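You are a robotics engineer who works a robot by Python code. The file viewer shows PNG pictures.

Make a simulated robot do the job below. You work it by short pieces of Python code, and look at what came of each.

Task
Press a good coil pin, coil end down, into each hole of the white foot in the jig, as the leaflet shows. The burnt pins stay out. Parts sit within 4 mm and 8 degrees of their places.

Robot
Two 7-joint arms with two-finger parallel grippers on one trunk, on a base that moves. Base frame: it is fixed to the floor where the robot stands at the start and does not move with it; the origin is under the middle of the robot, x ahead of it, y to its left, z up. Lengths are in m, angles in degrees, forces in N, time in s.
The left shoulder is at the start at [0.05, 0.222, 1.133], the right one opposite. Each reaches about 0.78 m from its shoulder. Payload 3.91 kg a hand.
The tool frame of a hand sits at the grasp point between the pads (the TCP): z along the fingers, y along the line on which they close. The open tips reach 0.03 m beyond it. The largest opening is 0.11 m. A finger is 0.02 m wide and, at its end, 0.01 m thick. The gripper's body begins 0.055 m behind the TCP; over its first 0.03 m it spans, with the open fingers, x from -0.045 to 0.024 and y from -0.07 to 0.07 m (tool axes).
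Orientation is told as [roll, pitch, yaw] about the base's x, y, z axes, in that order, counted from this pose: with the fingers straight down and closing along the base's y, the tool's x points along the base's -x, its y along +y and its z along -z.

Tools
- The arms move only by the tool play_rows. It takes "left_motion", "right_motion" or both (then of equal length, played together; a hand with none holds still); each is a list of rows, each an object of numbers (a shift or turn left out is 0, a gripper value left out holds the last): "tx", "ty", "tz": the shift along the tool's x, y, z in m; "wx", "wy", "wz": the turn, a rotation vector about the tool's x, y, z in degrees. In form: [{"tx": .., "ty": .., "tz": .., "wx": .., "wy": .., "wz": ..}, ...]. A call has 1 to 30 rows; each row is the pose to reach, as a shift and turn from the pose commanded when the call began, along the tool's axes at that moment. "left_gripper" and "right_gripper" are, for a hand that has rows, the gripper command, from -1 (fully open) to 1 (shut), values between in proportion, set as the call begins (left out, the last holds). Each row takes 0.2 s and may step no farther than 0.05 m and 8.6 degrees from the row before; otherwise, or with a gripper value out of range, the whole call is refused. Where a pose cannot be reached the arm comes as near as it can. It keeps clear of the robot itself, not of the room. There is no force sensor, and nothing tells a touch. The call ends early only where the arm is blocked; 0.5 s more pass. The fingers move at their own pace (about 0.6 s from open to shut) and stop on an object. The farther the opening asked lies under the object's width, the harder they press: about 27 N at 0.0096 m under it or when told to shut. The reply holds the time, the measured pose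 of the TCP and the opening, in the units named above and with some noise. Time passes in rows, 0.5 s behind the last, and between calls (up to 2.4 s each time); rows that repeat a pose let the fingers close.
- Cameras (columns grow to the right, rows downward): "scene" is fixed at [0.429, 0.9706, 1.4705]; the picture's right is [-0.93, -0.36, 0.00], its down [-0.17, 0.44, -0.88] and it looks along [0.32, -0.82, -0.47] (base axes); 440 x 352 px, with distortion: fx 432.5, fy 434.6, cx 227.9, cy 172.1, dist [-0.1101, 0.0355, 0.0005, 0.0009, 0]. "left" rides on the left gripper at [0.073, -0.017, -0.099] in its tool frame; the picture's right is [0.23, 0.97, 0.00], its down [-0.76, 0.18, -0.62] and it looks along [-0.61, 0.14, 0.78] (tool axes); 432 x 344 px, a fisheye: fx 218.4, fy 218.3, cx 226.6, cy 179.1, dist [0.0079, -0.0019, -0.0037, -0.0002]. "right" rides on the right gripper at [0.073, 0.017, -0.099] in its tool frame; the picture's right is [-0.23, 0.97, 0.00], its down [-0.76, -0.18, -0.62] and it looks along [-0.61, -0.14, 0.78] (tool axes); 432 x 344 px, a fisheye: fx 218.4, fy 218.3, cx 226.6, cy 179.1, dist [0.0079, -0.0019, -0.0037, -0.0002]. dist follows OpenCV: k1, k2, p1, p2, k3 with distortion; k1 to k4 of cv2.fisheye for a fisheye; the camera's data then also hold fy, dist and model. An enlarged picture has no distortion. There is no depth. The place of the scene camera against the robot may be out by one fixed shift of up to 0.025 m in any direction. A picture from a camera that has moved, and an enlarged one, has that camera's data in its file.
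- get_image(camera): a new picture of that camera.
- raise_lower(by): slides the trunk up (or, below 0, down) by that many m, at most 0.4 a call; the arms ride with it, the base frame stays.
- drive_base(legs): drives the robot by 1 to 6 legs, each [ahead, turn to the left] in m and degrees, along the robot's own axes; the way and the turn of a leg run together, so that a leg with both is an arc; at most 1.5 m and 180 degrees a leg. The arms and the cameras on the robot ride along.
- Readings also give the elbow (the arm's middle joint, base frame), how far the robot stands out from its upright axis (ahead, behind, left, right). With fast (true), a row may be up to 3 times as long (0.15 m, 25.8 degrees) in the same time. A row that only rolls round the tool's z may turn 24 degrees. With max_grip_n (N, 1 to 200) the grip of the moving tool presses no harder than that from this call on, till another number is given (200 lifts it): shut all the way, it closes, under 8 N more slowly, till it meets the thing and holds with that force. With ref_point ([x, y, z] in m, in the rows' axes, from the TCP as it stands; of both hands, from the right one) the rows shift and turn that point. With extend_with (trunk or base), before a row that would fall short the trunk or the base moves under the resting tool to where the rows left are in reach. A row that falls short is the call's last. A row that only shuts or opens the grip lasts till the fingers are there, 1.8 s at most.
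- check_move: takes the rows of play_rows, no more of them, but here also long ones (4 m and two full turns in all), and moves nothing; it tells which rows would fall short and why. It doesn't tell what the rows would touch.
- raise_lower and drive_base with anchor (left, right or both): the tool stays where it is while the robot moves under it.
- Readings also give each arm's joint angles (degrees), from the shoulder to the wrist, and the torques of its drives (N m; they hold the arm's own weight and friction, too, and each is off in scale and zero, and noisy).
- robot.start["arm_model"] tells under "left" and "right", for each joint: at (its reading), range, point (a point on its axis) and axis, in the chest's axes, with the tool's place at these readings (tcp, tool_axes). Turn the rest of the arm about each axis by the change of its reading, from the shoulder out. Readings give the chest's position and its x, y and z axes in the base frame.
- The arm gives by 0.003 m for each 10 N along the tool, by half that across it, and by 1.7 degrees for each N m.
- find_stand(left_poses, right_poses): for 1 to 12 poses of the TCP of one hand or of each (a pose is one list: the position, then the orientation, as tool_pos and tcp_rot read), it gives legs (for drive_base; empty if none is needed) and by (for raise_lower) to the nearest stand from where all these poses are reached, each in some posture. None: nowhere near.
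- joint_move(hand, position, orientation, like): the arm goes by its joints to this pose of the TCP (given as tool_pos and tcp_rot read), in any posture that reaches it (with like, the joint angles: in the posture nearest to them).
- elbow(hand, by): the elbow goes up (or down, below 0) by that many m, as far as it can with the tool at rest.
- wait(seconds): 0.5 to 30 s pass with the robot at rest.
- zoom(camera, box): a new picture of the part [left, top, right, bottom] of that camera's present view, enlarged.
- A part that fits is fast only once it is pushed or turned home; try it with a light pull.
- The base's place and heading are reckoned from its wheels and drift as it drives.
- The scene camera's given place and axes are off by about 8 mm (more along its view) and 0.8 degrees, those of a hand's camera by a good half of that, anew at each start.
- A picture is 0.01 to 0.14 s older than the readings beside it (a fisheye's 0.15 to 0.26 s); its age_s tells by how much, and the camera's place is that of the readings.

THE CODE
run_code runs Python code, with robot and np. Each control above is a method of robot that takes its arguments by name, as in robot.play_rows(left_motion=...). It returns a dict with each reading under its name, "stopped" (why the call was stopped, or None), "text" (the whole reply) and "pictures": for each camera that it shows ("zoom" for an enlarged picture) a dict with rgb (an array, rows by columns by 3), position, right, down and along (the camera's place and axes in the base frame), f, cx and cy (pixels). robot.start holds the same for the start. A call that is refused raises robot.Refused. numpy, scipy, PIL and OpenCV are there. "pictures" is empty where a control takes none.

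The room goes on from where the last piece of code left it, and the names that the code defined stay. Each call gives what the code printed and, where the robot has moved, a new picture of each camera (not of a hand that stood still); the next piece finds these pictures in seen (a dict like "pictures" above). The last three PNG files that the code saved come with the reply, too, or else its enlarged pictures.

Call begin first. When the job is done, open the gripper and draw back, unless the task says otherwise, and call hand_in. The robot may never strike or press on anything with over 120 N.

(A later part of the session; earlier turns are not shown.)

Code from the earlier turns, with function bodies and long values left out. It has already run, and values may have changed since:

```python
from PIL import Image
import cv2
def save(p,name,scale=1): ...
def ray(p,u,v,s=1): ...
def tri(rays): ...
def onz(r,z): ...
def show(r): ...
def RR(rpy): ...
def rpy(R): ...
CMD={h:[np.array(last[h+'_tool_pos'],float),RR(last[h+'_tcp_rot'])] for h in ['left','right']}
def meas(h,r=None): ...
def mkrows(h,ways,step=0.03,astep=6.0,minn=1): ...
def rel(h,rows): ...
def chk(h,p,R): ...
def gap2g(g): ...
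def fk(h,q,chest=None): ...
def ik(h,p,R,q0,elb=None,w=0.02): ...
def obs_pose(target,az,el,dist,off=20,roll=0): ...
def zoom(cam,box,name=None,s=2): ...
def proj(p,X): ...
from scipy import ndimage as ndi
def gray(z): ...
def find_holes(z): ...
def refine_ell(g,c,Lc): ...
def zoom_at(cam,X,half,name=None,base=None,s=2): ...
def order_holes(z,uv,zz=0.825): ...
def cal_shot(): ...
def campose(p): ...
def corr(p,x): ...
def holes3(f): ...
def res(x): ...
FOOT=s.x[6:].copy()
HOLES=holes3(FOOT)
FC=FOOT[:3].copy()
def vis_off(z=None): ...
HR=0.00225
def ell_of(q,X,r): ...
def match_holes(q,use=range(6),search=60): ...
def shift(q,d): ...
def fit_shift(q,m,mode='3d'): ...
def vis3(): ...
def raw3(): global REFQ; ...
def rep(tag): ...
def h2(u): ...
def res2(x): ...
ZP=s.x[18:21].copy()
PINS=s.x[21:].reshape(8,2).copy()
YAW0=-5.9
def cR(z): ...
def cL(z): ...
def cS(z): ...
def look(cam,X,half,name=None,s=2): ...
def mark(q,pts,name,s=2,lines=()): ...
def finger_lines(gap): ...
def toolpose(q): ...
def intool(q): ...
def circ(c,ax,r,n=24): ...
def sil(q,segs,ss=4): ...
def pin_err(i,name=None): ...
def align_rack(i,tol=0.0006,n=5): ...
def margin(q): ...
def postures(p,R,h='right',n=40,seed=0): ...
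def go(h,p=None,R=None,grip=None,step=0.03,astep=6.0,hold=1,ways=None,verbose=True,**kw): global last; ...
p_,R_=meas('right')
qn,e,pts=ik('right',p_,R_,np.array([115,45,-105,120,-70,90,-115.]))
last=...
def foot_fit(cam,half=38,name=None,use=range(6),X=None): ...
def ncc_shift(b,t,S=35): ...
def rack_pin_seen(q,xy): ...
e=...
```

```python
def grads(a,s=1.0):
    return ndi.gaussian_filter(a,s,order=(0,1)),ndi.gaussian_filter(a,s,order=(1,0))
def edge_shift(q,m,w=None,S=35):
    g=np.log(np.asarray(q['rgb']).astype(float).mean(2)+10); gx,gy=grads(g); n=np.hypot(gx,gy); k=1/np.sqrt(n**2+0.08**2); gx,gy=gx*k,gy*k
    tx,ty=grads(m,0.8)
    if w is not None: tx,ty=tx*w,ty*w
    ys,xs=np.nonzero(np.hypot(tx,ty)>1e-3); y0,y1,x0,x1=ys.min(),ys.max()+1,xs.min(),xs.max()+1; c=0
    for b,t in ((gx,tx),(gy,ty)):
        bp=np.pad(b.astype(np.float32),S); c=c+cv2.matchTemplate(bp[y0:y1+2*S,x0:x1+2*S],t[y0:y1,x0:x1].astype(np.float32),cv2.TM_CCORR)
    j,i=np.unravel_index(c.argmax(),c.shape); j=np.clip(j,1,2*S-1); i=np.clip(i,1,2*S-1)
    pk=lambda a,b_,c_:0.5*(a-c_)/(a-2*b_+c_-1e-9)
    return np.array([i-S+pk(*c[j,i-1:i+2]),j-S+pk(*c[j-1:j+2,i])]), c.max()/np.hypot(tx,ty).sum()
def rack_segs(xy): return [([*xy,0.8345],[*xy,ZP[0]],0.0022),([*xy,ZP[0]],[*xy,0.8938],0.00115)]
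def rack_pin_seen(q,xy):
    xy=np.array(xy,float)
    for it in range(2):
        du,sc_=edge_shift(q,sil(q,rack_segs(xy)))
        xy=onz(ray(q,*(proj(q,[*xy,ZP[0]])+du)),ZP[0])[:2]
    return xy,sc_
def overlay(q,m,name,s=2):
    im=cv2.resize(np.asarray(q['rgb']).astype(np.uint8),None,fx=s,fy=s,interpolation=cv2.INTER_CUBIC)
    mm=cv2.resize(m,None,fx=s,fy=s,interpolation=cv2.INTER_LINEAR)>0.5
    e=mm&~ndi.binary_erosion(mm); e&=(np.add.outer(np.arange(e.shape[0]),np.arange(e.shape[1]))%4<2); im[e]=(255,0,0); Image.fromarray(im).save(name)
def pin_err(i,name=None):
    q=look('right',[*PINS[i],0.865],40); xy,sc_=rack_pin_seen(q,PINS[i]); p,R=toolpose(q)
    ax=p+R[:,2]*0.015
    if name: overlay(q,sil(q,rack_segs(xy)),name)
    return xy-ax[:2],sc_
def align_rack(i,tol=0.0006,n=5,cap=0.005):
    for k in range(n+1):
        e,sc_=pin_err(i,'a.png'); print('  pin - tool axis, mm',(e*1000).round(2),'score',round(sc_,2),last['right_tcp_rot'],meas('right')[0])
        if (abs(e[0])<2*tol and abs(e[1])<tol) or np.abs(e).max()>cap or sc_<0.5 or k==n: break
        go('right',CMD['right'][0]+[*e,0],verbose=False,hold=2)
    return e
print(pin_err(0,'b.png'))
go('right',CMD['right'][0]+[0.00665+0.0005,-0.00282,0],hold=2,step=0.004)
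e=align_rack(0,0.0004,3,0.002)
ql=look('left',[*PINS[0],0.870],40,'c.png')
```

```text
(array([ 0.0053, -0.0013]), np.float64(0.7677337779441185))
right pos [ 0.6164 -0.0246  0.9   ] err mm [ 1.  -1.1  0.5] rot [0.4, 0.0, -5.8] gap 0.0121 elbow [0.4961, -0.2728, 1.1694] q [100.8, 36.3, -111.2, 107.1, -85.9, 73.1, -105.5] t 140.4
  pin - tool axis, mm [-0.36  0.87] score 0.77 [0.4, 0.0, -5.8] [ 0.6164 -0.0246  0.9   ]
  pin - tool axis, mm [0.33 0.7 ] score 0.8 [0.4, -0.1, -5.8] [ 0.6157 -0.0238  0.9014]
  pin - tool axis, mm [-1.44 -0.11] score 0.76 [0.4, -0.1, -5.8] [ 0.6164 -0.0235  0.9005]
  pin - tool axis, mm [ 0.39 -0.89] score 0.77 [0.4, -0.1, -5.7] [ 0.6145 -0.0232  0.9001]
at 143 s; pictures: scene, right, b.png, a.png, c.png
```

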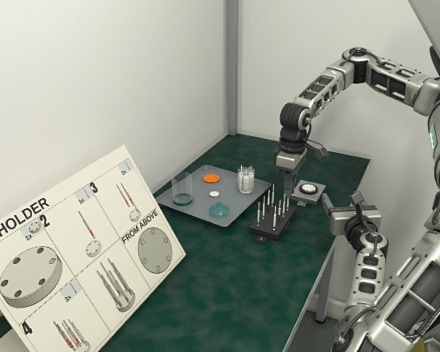

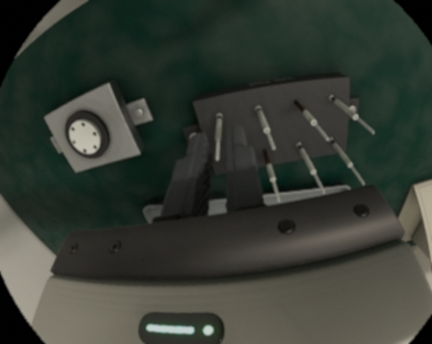

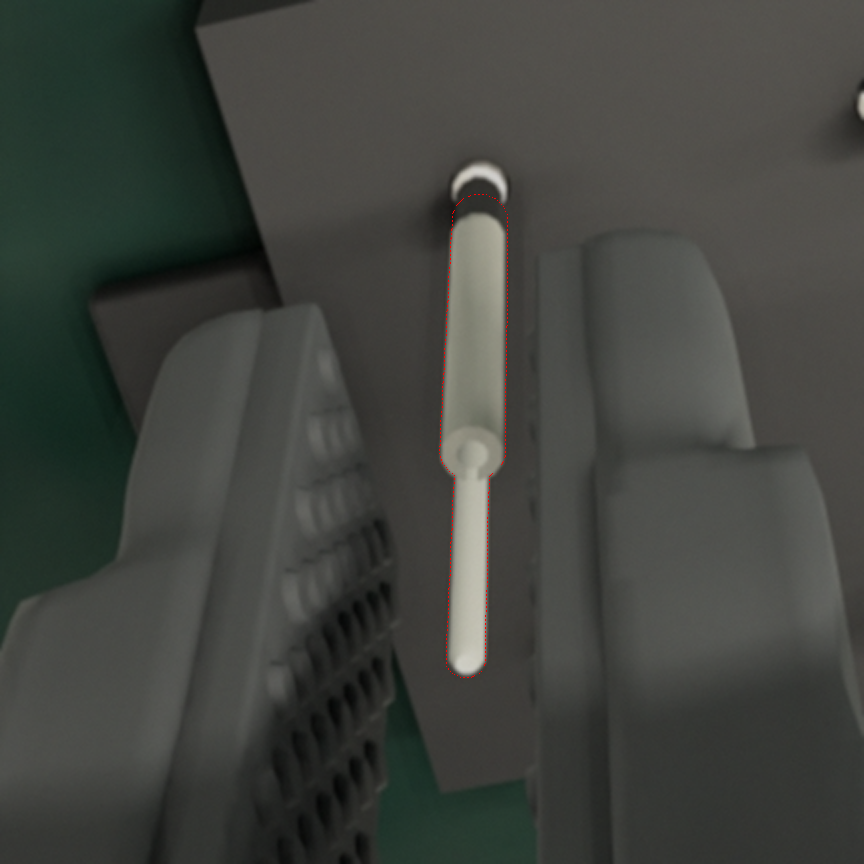

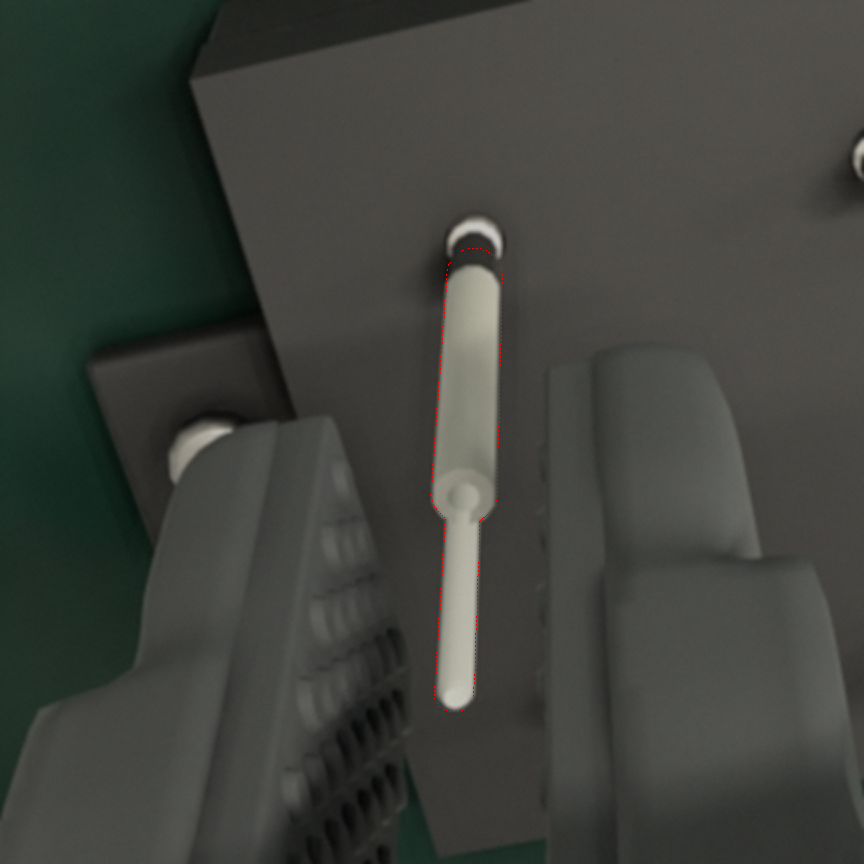

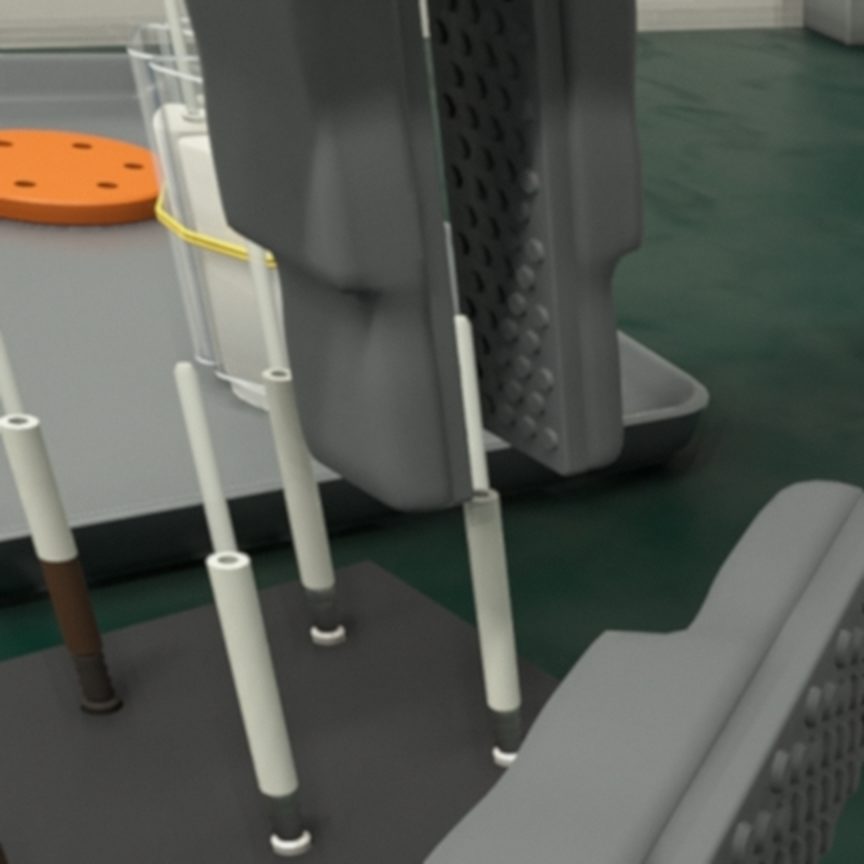

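```python
def rack_segs(xy): return [([*xy,0.838],[*xy,ZP[0]],0.00218),([*xy,ZP[0]],[*xy,0.8936],0.00112)]
def align_rack(i,tol=0.0006,n=5,cap=0.005,gain=0.7,tolx=None):
    tolx=tolx or 2.5*tol
    for k in range(n+1):
        e,sc_=pin_err(i,'a.png'); et=CMD['right'][1].T@[*e,0]
        print('  pin - tool axis (tool x,y), mm',(et[:2]*1000).round(2),'score',round(sc_,2),meas('right')[0])
        ok=abs(et[0])<tolx and abs(et[1])<tol and sc_>0.5
        if ok or np.abs(e).max()>cap or sc_<0.5 or k==n: break
        go('right',CMD['right'][0]+(gain if np.abs(e).max()<0.0015 else 1)*np.array([*e,0]),verbose=False,hold=2)
    return ok
ok=align_rack(0,0.00035,8,0.002)
if ok:
    go('right',grip=gap2g(0.005),hold=2)
    print(pin_err(0,'a.png'))
    go('right',grip=1,hold=4)
    print(last['right_joint torques'])
ql=look('left',[*PINS[0],0.860],40,'c.png'); qr=look('right',[*PINS[0],0.865],40,'b.png')
```

```text
pin - tool axis (tool x,y), mm [-0.46 -0.85] score 0.89 [ 0.6145 -0.0232  0.9001]
  pin - tool axis (tool x,y), mm [-0.42 -0.07] score 0.91 [ 0.6149 -0.0235  0.9016]
right pos [ 0.6149 -0.0236  0.9016] err mm [ 0.7 -0.9  2.1] rot [0.4, -0.1, -5.8] gap 0.0045 elbow [0.5007, -0.2764, 1.1727] q [100.8, 36.2, -111.2, 107.2, -85.9, 73.1, -105.3] t 144.5
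(array([0.0003, 0.    ]), np.float64(0.5778078751089237))
right pos [ 0.6149 -0.0236  0.9017] err mm [ 0.7 -0.9  2.2] rot [0.4, -0.1, -5.8] gap 0.0007 elbow [0.5007, -0.2764, 1.1727] q [100.8, 36.2, -111.2, 107.2, -85.9, 73.1, -105.3] t 145.9
[12.05, -1.12, 5.95, -0.54, 0.09, 0.02, -0.04]
at 146 s; pictures: scene, right, a.png, c.png, b.png
```

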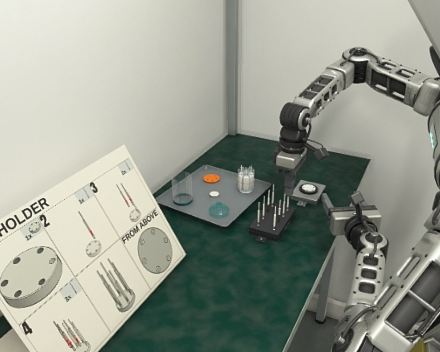

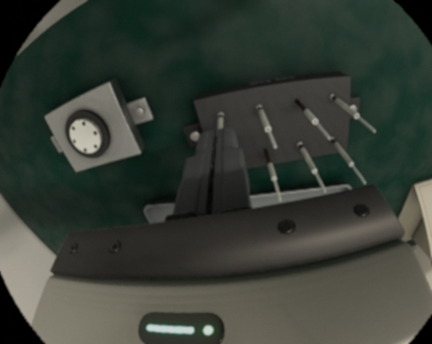

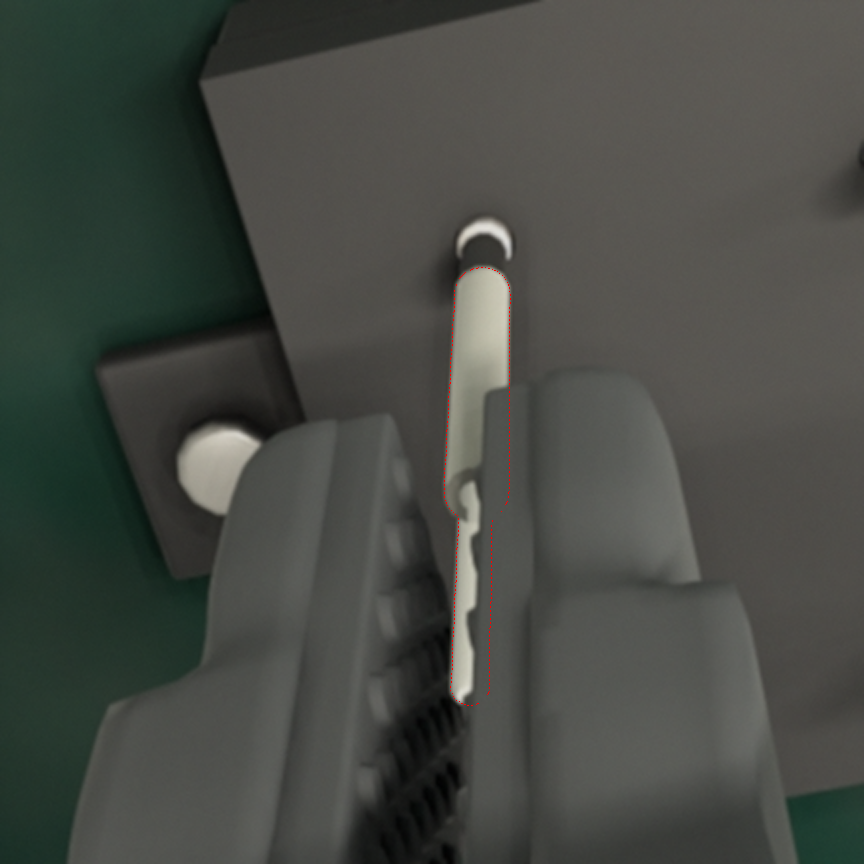

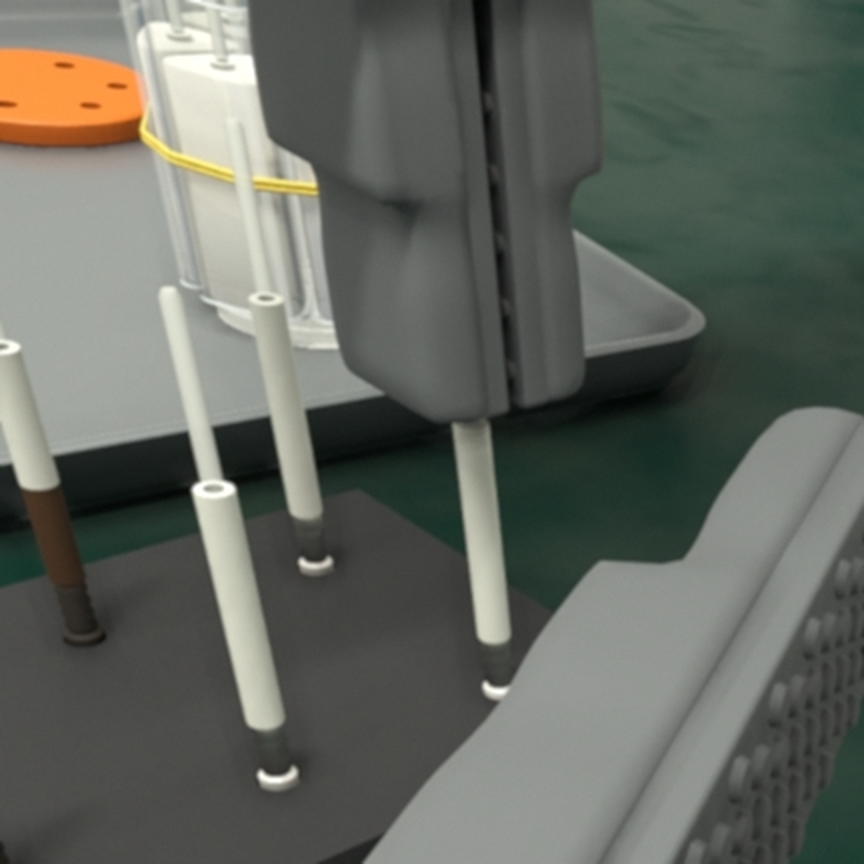

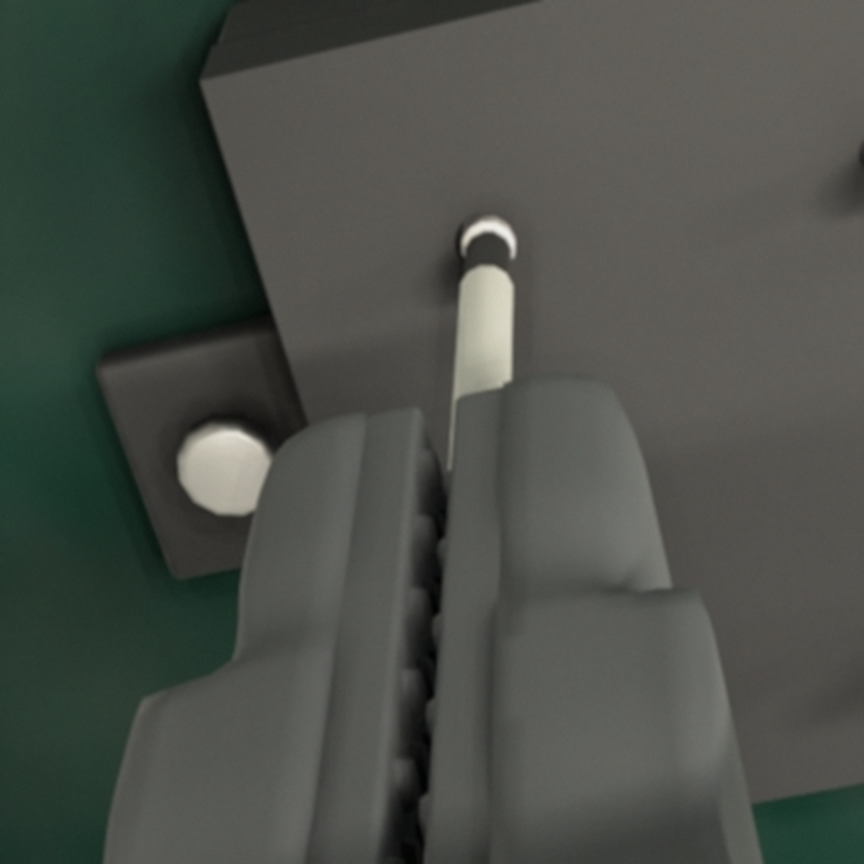

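```python
go('right',CMD['right'][0]+[0,0,0.006],step=0.002,hold=1)
print(last['right_joint torques'])
go('right',CMD['right'][0]+[0,0,0.024],step=0.004,hold=2)
print(last['right_joint torques'])
ql=look('left',[*PINS[0],0.865],30,'a.png'); qr=look('right',[*PINS[0],0.865],30,'b.png'); qs=look('scene',[*PINS[0],0.865],37,'c.png')
```

```text
right pos [ 0.6155 -0.024   0.9062] err mm [ 1.3 -1.3  0.7] rot [0.4, -0.1, -5.8] gap 0.0007 elbow [0.4975, -0.2729, 1.1732] q [101.3, 36.4, -110.7, 107.4, -85.4, 73.7, -105.4] t 146.8
[12.39, -0.6, 6.12, -0.39, 0.13, 0.04, -0.05]
right pos [ 0.6154 -0.0252  0.9302] err mm [ 1.2 -2.5  0.7] rot [0.4, -0.1, -5.8] gap 0.0007 elbow [0.4908, -0.2805, 1.1856] q [103.6, 36.9, -108.8, 107.8, -82.8, 76.4, -105.9] t 148.5
[11.83, -1.16, 5.87, -0.96, 0.09, 0.02, -0.04]
at 149 s; pictures: scene, right, a.png, b.png, c.png
```

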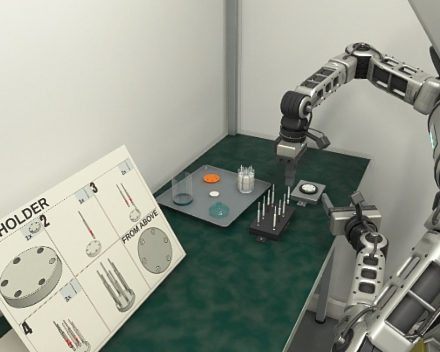

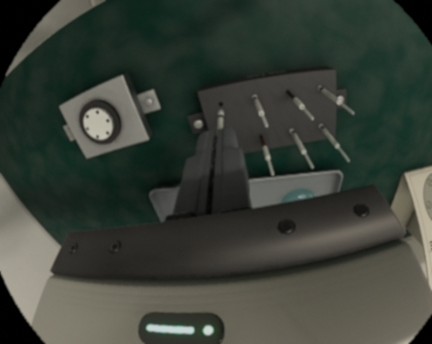

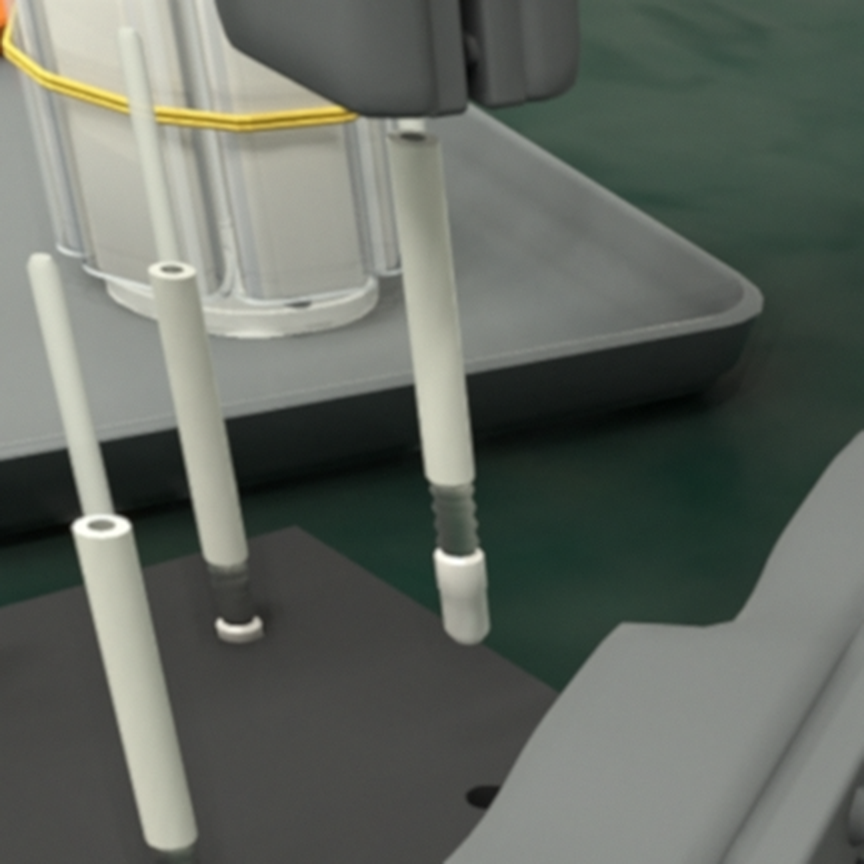

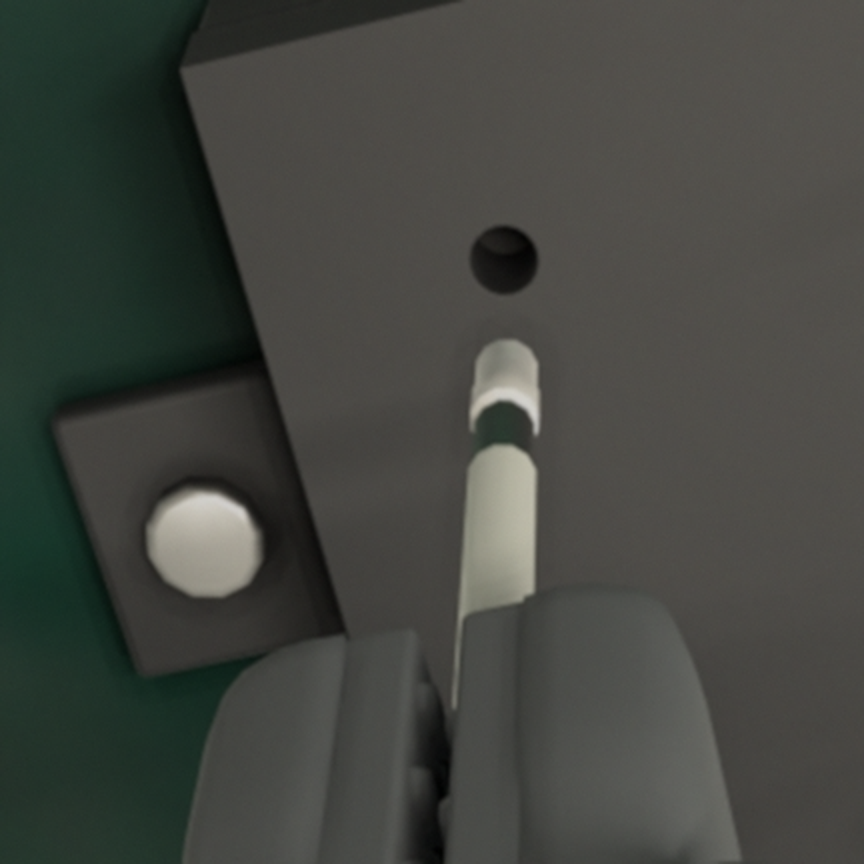

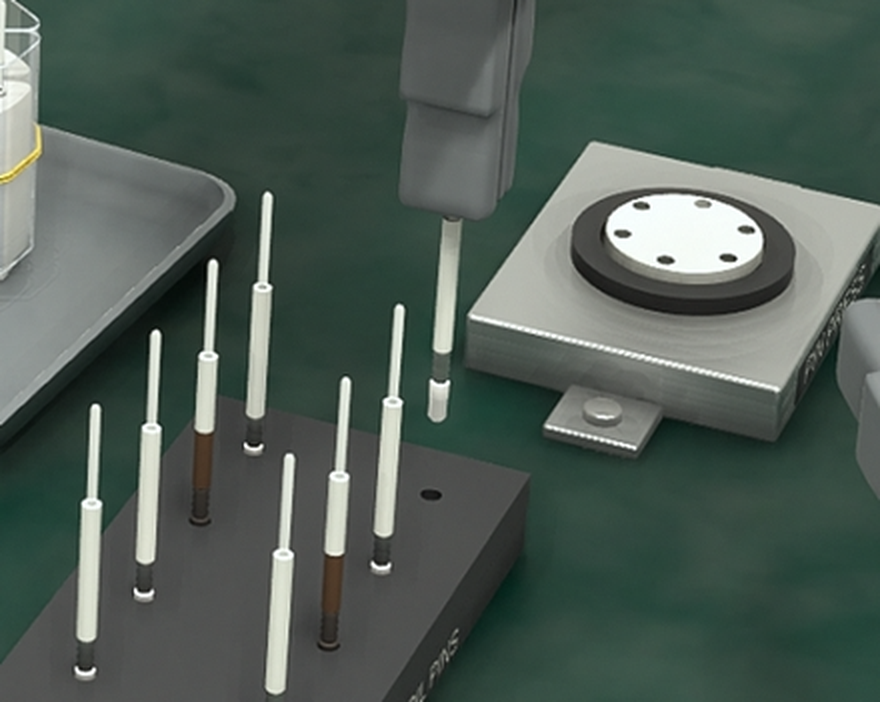

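```python
R_=CMD['right'][1]
go('right',ways=[(CMD['right'][0]+[0,0,0.015],R_),(np.array([HOLES[0][0]+0.001,HOLES[0][1]+0.001,0.945]),R_)],step=0.015,hold=1)
go('right',[*CMD['right'][0][:2],0.923],step=0.006,hold=2)
ql=look('left',HOLES[0]+[0,0,0.025],30,'a.png'); qr=look('right',FC,32,'b.png'); qs=look('scene',HOLES[0]+[0,0,0.025],37,'c.png')
```

```text
right pos [ 0.582  -0.1775  0.9455] err mm [ 1.  -1.4  0.5] rot [0.4, -0.1, -5.8] gap 0.0007 elbow [0.3804, -0.3795, 1.1738] q [110.0, 66.5, -113.1, 117.2, -85.1, 81.9, -125.4] t 151.5
right pos [ 0.5823 -0.1765  0.9238] err mm [ 1.3 -0.4  0.8] rot [0.4, -0.1, -5.8] gap 0.0007 elbow [0.3808, -0.3792, 1.1661] q [107.1, 66.2, -114.2, 117.1, -87.7, 79.1, -125.0] t 152.7
at 153 s; pictures: scene, right, a.png, b.png, c.png
```

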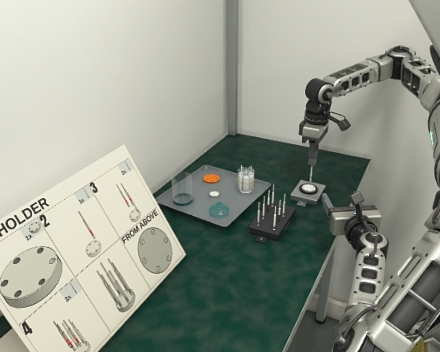

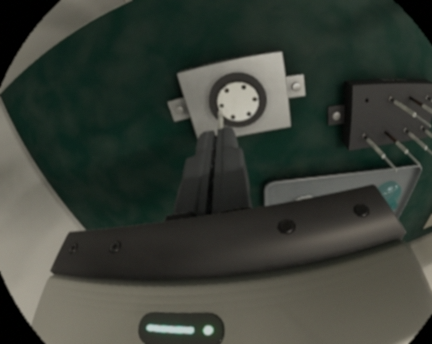

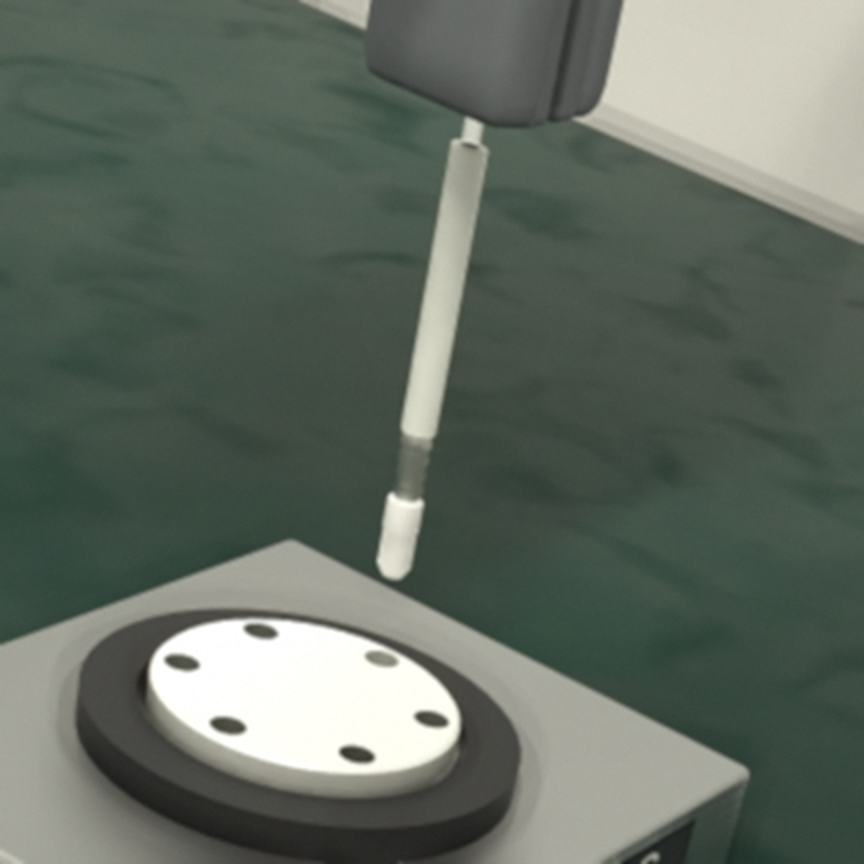

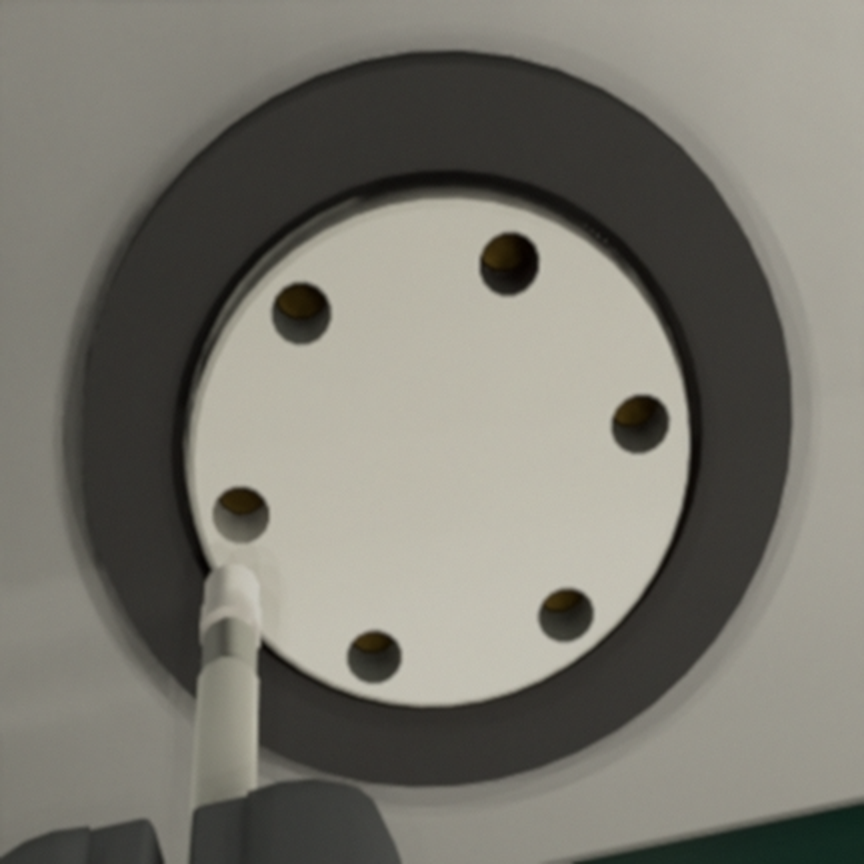

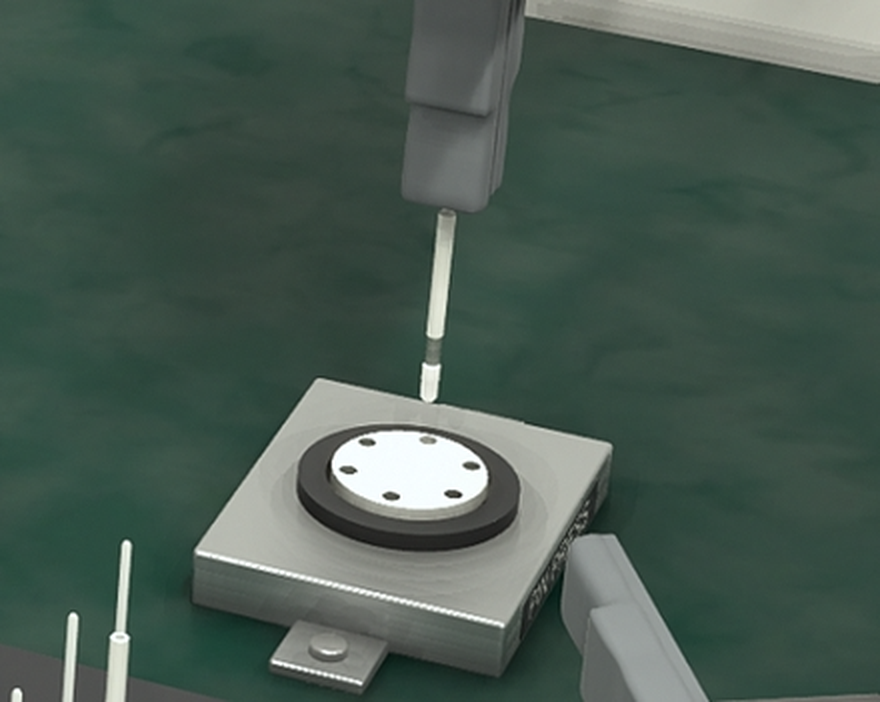

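```python
FILLED=[]; RF=0.0195
def foot_mask(q,free,ss=4):
    H,W=q['rgb'].shape[:2]; m=np.zeros((H*ss,W*ss),np.uint8)
    P=lambda c,r,n:np.round(((proj(q,circ(c,[0,0,1],r,n))+0.5)*ss-0.5)*16).astype(np.int32)
    cv2.fillPoly(m,[P(FC,RF,96)],255,shift=4)
    for k in free: cv2.fillPoly(m,[P(HOLES[k],HR,32)],0,shift=4)
    return cv2.resize(m,(W,H),interpolation=cv2.INTER_AREA)/255.
def shift_px(q,du,X):
    o,d=ray(q,*(proj(q,X)+du)); v=X-o; return shift(q,v-d*(v@d))
def holes_near(q,use):
    g=ndi.gaussian_filter(np.asarray(q['rgb']).astype(float).min(2),0.7); out={}
    for k in use:
        u,Lc=ell_of(q,HOLES[k],HR); a=np.linspace(0,2*np.pi,32,endpoint=False); D=Lc@np.stack([np.cos(a),np.sin(a)])
        if min(u)<20 or u[0]>g.shape[1]-20 or u[1]>g.shape[0]-20: continue
        smp=lambda c,f:ndi.map_coordinates(g,[c[1]+f*D[1],c[0]+f*D[0]],order=1)
        try: c=refine_ell(g,u,Lc)
        except Exception: continue
        vo,vi=smp(c,1.35),smp(c,0.65)
        if np.linalg.norm(np.linalg.solve(Lc,c-u))<0.35 and (vo-vi).min()>18 and vo.min()>0.8*np.median(vo): out[k]=c
    return out
def register(q):
    free=[k for k in range(6) if k not in FILLED]
    du,sc_=edge_shift(q,foot_mask(q,free),S=45); q=shift_px(q,du,FC)
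    m=holes_near(q,free)
    if m:
        r=np.array([m[k]-proj(q,HOLES[k]) for k in m]); q=shift_px(q,r.mean(0),FC); info=(list(m),r.mean(0).round(2),np.abs(r-r.mean(0)).max().round(2))
    else: info=([],None,None)
    q['reg']=info+(round(sc_,2),); return q
QQ={c:register(q) for c,q in [('left',ql),('right',qr),('scene',qs)]}
for c in QQ: print(c,QQ[c]['reg'])
l,r_,s_=QQ['left'],QQ['right'],QQ['scene']
# rough axis from hand-picked points, then positions along it
pts={'tip':[(393,573),(233,583),(429,399)],'plugtop':[(404,496),(230,634),(431,366)],'slvbot':[(418,432),(227,682),(435,335)],'shoulder':[(468,145),None,(447,214)]}
for k,v in pts.items():
    X,e=tri([ray(q,*u,2) for q,u in zip((l,r_,s_),v) if u]); print(k,(X-HOLES[0])*1000,np.array(e)*1000)
overlay(r_,foot_mask(r_,range(6)),'a.png'); overlay(l,foot_mask(l,range(6)),'b.png')
```

```text
left ([2, 3, 4, 5], array([ 0.34, -0.73]), np.float64(0.16), np.float64(0.85))
right ([0, 1, 2, 3, 4, 5], array([0.12, 1.28]), np.float64(0.37), np.float64(0.81))
scene ([2, 3, 4, 5], array([-0.15, -0.52]), np.float64(0.12), np.float64(0.83))
tip [ 0.8783 -0.8148 11.1962] [0.0858 0.0515 0.1088]
plugtop [ 1.1292 -0.8524 20.8789] [0.3976 0.2548 0.2702]
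slvbot [ 0.9478 -0.9917 29.405 ] [0.1809 0.1466 0.0573]
shoulder [ 0.8294  0.1287 63.7859] [0.0462 0.0462]
at 153 s; pictures: a.png, b.png
```

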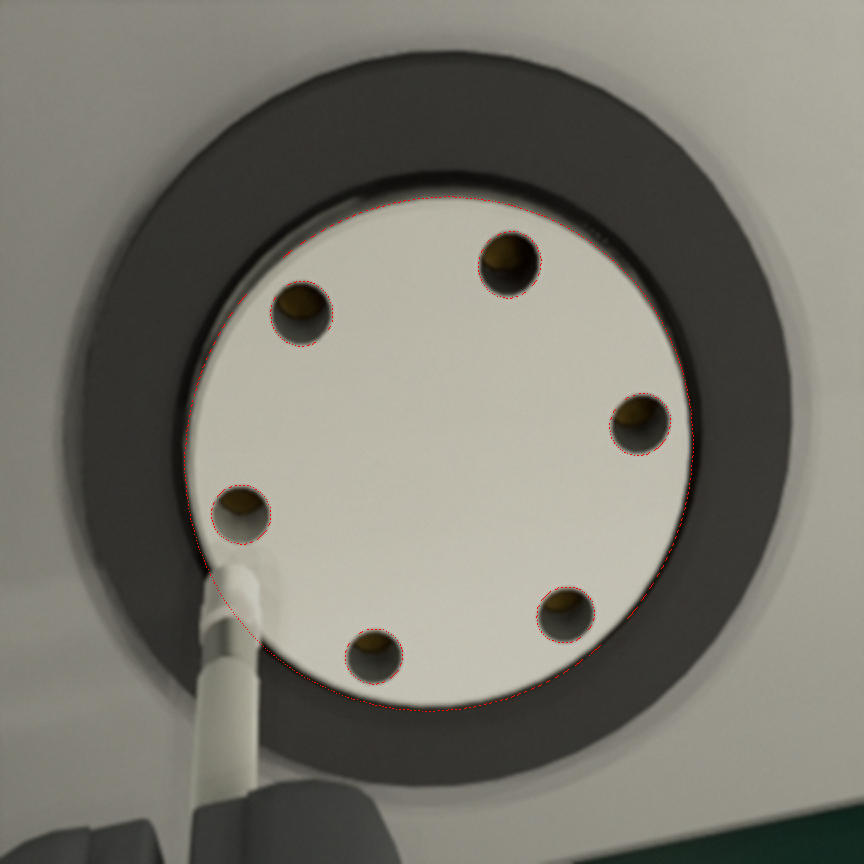

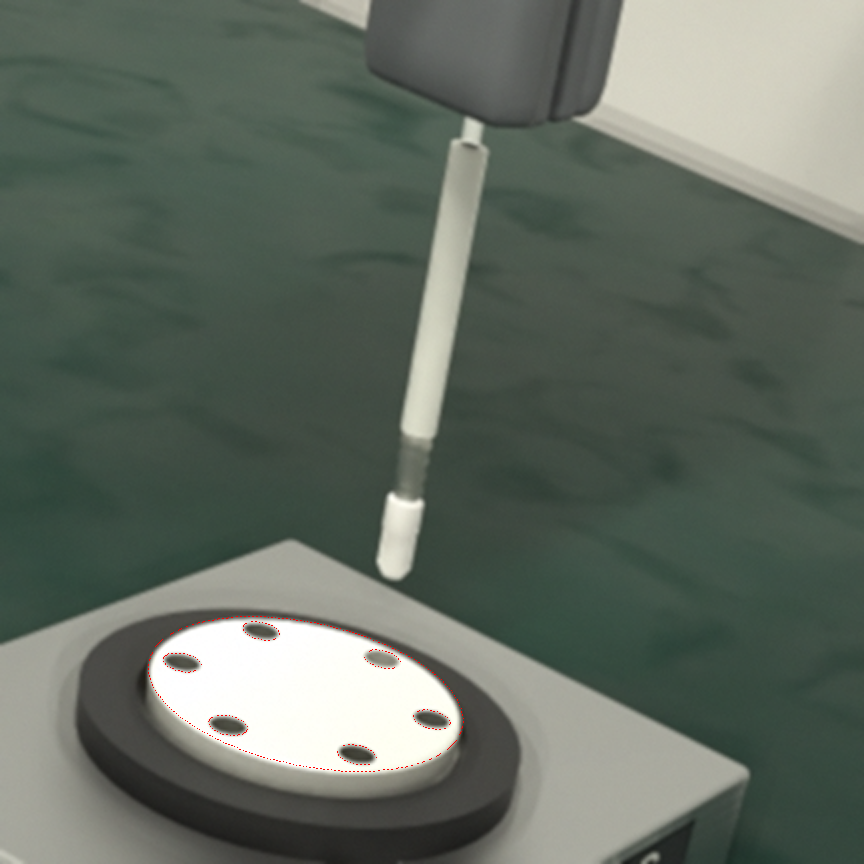

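```python
def foot_mask(q,free,ss=4):
    H,W=q['rgb'].shape[:2]; m=np.zeros((H*ss,W*ss),np.uint8)
    P=lambda c,r,n:np.round(((proj(q,circ(c,[0,0,1],r,n))+0.5)*ss-0.5)*16).astype(np.int32)
    cv2.fillPoly(m,[P(FC-[0,0,0.0003],0.0193,96)],255,shift=4)
    for k in free: cv2.fillPoly(m,[P(HOLES[k],0.00218,32)],0,shift=4)
    return cv2.resize(m,(W,H),interpolation=cv2.INTER_AREA)/255.
S_PT,S_SB,S_SH=0.0097,0.0182,0.0526
def unit(v): v=np.array(v,float); return v/np.linalg.norm(v)
def samp(g,q,X):
    u=proj(q,X.reshape(-1,3)); return ndi.map_coordinates(g,[u[:,1],u[:,0]],order=1,mode='nearest').reshape(X.shape[:-1])
def pin_line(q,tip,ax,smin,smax,rng_=0.002,dslope=0.05):
    g=np.log(ndi.gaussian_filter(np.asarray(q['rgb']).astype(float).mean(2),0.6)+30)
    v=unit(tip+ax*0.02-q['position']); n=unit(np.cross(ax,v)); dt=0.00005
    S=np.r_[np.arange(0.002,0.0092,0.0007),np.arange(0.0105,0.0175,0.0007),np.arange(0.019,0.051,0.0007)]; S=S[(S>=smin)&(S<=smax)]
    r=np.where(S<S_PT,0.00215,np.where(S<S_SB,0.0019,0.00218)); T=np.arange(-0.008,0.008+dt/2,dt)
    I=samp(g,q,tip+S[:,None,None]*ax+T[None,:,None]*n); G=np.abs(ndi.gaussian_filter1d(I,2.0,axis=1,order=1))/dt*1e-3
    G=np.sqrt(G+0.02)
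    P=np.stack([np.interp(T-r[i],T,G[i])*np.interp(T+r[i],T,G[i]) for i in range(len(S))]); P=np.sqrt(P)
    sm=S.mean(); t0=np.arange(-rng_,rng_,0.000025); sl=np.arange(-dslope,dslope+1e-9,0.001)
    C=sum(np.interp(t0[None,:]+sl[:,None]*(S[i]-sm),T,P[i]) for i in range(len(S)))/len(S)
    j,i=np.unravel_index(C.argmax(),C.shape)
    return n,sm,t0[i],sl[j],C.max(),S.max()-S.min()
def pin_along(q,tip,ax,rng_=0.003):
    g=ndi.gaussian_filter(np.asarray(q['rgb']).astype(float).mean(2),0.6)
    v=unit(tip+ax*0.015-q['position']); n=unit(np.cross(ax,v)); m=-unit(v-ax*(v@ax)); ds=0.00005
    S=np.arange(0.002,0.026,ds)
    I=np.mean([samp(g,q,tip+S[:,None]*ax+0.0021*(np.cos(a)*m+np.sin(a)*n)) for a in (-0.4,-0.2,0,0.2,0.4)],0)
    D=ndi.gaussian_filter1d(I,4,order=1); d=np.arange(-rng_,rng_,ds)
    C=np.interp(S_SB+d,S,D)-np.interp(S_PT+0.0001+d,S,D)
    return d[C.argmax()],C.max()/ds*1e-3
def fit_pin(QQ,tip,ax,smin=0.0,verbose=False,rng_=0.0025,fixtilt=False):
    tip=np.array(tip,float); ax=unit(ax)
    for it in range(3):
        A=[];b=[];info={}
        for c,q in QQ.items():
            n,sm,t,sl,sc_,ln=pin_line(q,tip,ax,smin,0.036 if c=='right' else 0.051,rng_ if it==0 else 0.001,0.05 if it==0 else 0.02)
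            v=unit(tip-q['position']); w={'right':1.5,'left':1.0,'scene':0.7}[c]
            A.append(w*np.r_[n,n[:2]*sm]); b.append(w*t); A.append(w*ln*0.3*np.r_[0,0,0,n[:2]]); b.append(w*ln*0.3*sl); info[c]=[round(t*1000,2),round(np.degrees(sl),2),round(sc_,2)]
            if c!='right':
                d,sc2=pin_along(q,tip+n*t,ax,0.0035 if it==0 else 0.0015); m=unit(ax-v*(v@ax))
                A.append(w*np.r_[m,m[:2]*0.014]); b.append(w*d*(m@ax)); info[c]+=[round(d*1000,2),round(sc2)]
        A.append([0,0,0,0.001,0]); b.append(0); A.append([0,0,0,0,0.001]); b.append(0)
        x=np.linalg.lstsq(np.array(A,float),np.array(b),rcond=None)[0]
        tip=tip+x[:3]; ax=unit(ax+np.r_[x[3:],0])
    return tip,ax,info
def pin_segs(tip,ax): return [(tip,tip+ax*0.0012,0.0013),(tip+ax*0.0012,tip+ax*S_PT,0.00215),(tip+ax*S_PT,tip+ax*S_SB,0.0019),(tip+ax*S_SB,tip+ax*S_SH,0.00218),(tip+ax*S_SH,tip+ax*0.077,0.00112)]
def panel(QQ,tip,ax,name,k=None,half=0.022,zc=0.012,draw=True):
    ims=[]
    for c in ['left','right','scene']:
        q=QQ[c]; X=(HOLES[k] if k is not None else tip)+[0,0,zc]; u=proj(q,X); hp=half*q['f']/((X-q['position'])@q['along'])*(0.75 if c=='right' else 1); N=440; s=N/(2*hp)
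        M=np.array([[s,0,N*0.375-s*u[0]],[0,s,N/2-s*u[1]]]); sz=(int(N*0.75),N)
        im=cv2.warpAffine(np.asarray(q['rgb']).astype(np.uint8),M,sz,flags=cv2.INTER_CUBIC); im2=im.copy()
        if draw:
            for mk,col in ((sil(q,pin_segs(tip,ax)),(255,0,0)),(foot_mask(q,range(6)),(0,160,255))):
                mm=cv2.warpAffine(mk,M,sz,flags=cv2.INTER_LINEAR)>0.5; e=mm&~ndi.binary_erosion(mm,border_value=1); e&=(np.add.outer(np.arange(N),np.arange(sz[0]))%4<2); im2[e]=col
        ims.append(np.vstack([im,im2]) if draw else im)
    Image.fromarray(np.hstack(ims)).save(name)
QQ={c:register(q) for c,q in [('left',ql),('right',qr),('scene',qs)]}
for c in QQ: print(c,QQ[c]['reg'])
tip,ax,info=fit_pin(QQ,HOLES[0]+[0,0,0.012],[0,0,1]); print((tip-HOLES[0])*1000,np.degrees(ax[:2]),info)
p_,R_=toolpose(QQ['right']); print('in tool',R_.T@(tip-p_)*1000,R_.T@ax)
panel(QQ,tip,ax,'a.png',0)
```

```text
left ([2, 3, 4, 5], array([-0.07, -0.25]), np.float64(0.16), np.float64(0.86))
right ([0, 1, 2, 3, 4, 5], array([-0.19,  0.45]), np.float64(0.43), np.float64(0.92))
scene ([2, 3, 4, 5], array([ 0.02, -0.24]), np.float64(0.12), np.float64(0.88))
[ 1.2144 -1.0539 11.6387] [-0.0381 -0.2056] {'left': [np.float64(0.05), np.float64(0.0), np.float64(0.92), np.float64(-0.0), 177], 'right': [np.float64(-0.0), np.float64(0.0), np.float64(0.8)], 'scene': [np.float64(-0.08), np.float64(-0.06), np.float64(0.92), np.float64(0.05), 153]}
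in tool [-1.4069 -0.3475 84.691 ] [-0.0016  0.0031 -1.    ]
at 153 s; pictures: a.png
```

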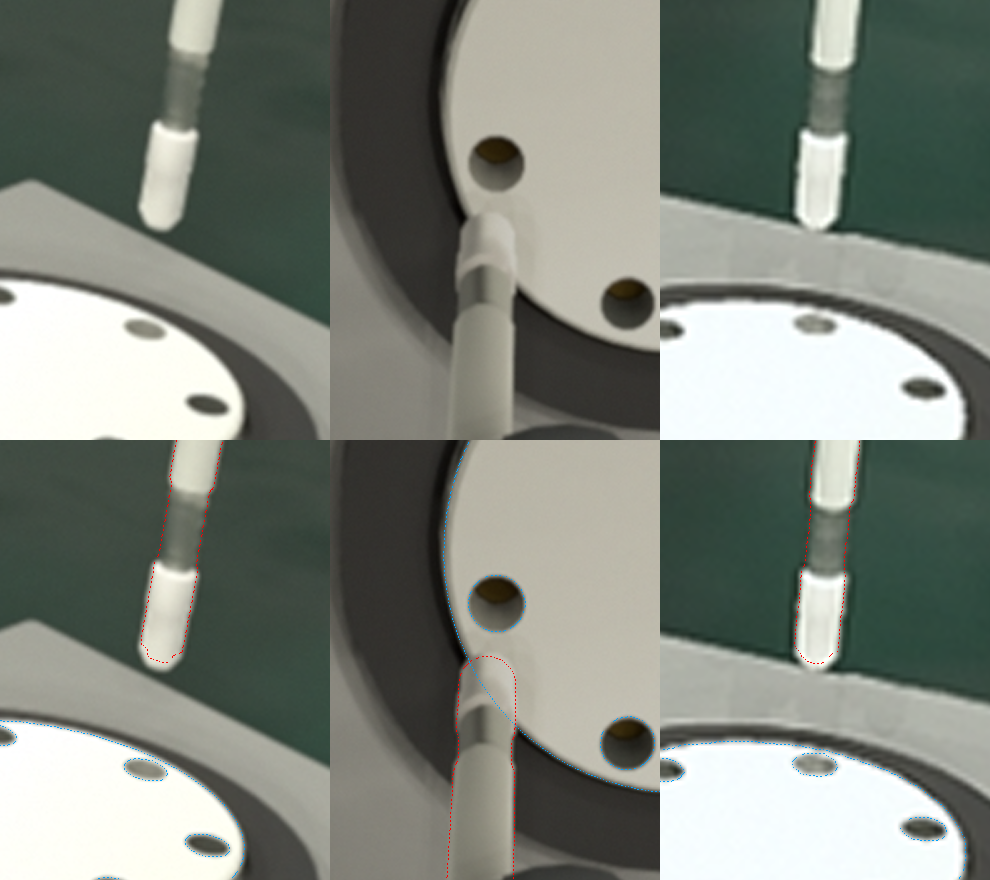

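```python
STATE=dict(tip=tip,ax=ax,cmd=CMD['right'][0].copy())
def wrench(r=None):
    r=r or last; q=np.array(r['right_joint angles']); p,R,pts,axs=fk('right',q)
    J=np.vstack([np.cross(axs,p-pts).T,axs.T]); return np.array(r['right_joint torques']),J
def avg_tau(n=3):
    global last
    T=[last['right_joint torques']]
    for i in range(n-1):
        last=robot.wait(seconds=0.5); T.append(last['right_joint torques'])
    return np.mean(T,0)
def force(tau,tau0):
    _,J=wrench(); W=np.diag(1/np.array([.4,.4,.25,.25,.06,.06,.05]))
    A=np.vstack([W@J.T,np.c_[np.zeros((3,3)),np.eye(3)/0.3]]); x=np.linalg.lstsq(A,np.r_[W@(tau-tau0),0,0,0],rcond=None)[0]
    return x[:3]
def views(k):
    return {'left':register(look('left',HOLES[k]+[0,0,0.022],30)),'right':register(look('right',FC,34)),'scene':register(look('scene',HOLES[k]+[0,0,0.022],37))}
def measure(k,name='a.png',guess=None,tag='',rng_=0.0025):
    global QQ
    QQ=views(k)
    g=STATE['tip']+(CMD['right'][0]-STATE['cmd']) if guess is None else guess
    tip,ax,info=fit_pin(QQ,g,STATE['ax'],smin=max(0,HOLES[k][2]-g[2]+0.002),rng_=rng_)
    STATE.update(tip=tip,ax=ax,cmd=CMD['right'][0].copy()); p,R=toolpose(QQ['right']); STATE['intool']=R.T@(tip-p)
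    e=tip-HOLES[k]; res_=max(max(abs(v[0]),abs(v[3]) if len(v)>3 else 0) for v in info.values()); STATE['res']=res_
    print(tag,'tip-hole mm',(e*1000).round(2),'tilt',np.degrees(ax[:2]).round(2),'res',res_,'sc',[float(v[2]) for v in info.values()],'intool',(STATE['intool']*1000).round(1),'cmd',(CMD['right'][0]*1000).round(1),'holes',[len(q['reg'][0]) for q in QQ.values()])
    if name: panel(QQ,tip,ax,name,k,zc=0.008)
    return e
def centre(k,h=0.003,tol=0.0003,n=8):
    e=STATE['tip']-HOLES[k]
    for i in range(n):
        d=np.array([-e[0],-e[1],h-e[2]])
        if np.linalg.norm(e[:2])<tol and abs(d[2])<0.001: return True
        if np.abs(d[:2]).max()>0.006 or STATE['res']>0.4: print('doubtful'); return False
        if np.linalg.norm(d[:2])<0.0012: d[:2]*=0.8
        if abs(d[2])<0.0007: d[2]=0
        go('right',CMD['right'][0]+d,verbose=False,hold=2,step=0.003); e=measure(k)
    return np.linalg.norm(e[:2])<tol
print(centre(0,0.0035))
```

```text
Traceback (most recent call last):
  File "code38", line 38, in <module>
    print(centre(0,0.0035))
          ~~~~~~^^^^^^^^^^
  File "code38", line 33, in centre
    if np.abs(d[:2]).max()>0.006 or STATE['res']>0.4: print('doubtful'); return False
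                                    ~~~~~^^^^^^^
KeyError: 'res'
at 153 s; pictures: none, as the robot has not moved
```

```python
measure(0); print(centre(0,0.0035))
```

```text
tip-hole mm [ 1.18 -1.05 11.74] tilt [ 0.04 -0.21] res 0.05 sc [0.92, 0.77, 0.93] intool [-1.4 -0.3 84.6] cmd [ 581.  -176.1  923. ] holes [4, 6, 4]
 tip-hole mm [ 0.09 -0.47  3.7 ] tilt [-0.18  0.26] res 0.05 sc [0.91, 0.89, 0.89] intool [-1.4 -0.5 84.4] cmd [ 579.8 -175.   914.8] holes [4, 5, 4]
 tip-hole mm [ 0.01 -0.45  3.71] tilt [-0.13  0.21] res 0.08 sc [0.91, 0.89, 0.89] intool [-1.3 -0.5 84.4] cmd [ 579.7 -174.7  914.8] holes [4, 5, 4]
 tip-hole mm [-0.34  0.6   3.85] tilt [-0.23  0.35] res 0.1 sc [0.91, 0.82, 0.88] intool [-0.9 -0.4 83.3] cmd [ 579.7 -174.3  914.8] holes [4, 5, 4]
 tip-hole mm [-0.41  0.6   3.78] tilt [-0.21  0.34] res 0.05 sc [0.91, 0.82, 0.88] intool [-0.9 -0.4 83.3] cmd [ 580.  -174.8  914.8] holes [4, 5, 4]
 tip-hole mm [-0.   -0.33  3.77] tilt [-0.22  0.35] res 0.05 sc [0.91, 0.89, 0.89] intool [-0.8 -0.4 83. ] cmd [ 580.3 -175.3  914.8] holes [4, 5, 4]
 tip-hole mm [-0.07 -0.3   3.79] tilt [-0.2   0.34] res 0.05 sc [0.91, 0.89, 0.89] intool [-0.7 -0.3 82.9] cmd [ 580.3 -175.   914.8] holes [4, 5, 4]
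 tip-hole mm [-0.03 -0.32  3.76] tilt [-0.2   0.38] res 0.05 sc [0.91, 0.89, 0.89] intool [-0.8 -0.4 83. ] cmd [ 580.4 -174.8  914.8] holes [4, 5, 4]
 tip-hole mm [0.62 1.06 3.74] tilt [-0.12 -0.01] res 0.1 sc [0.9, 0.79, 0.89] intool [-1.3 -0.3 84.4] cmd [ 580.4 -174.5  914.8] holes [4, 5, 4]
False
at 159 s; pictures: scene, right, a.png
```

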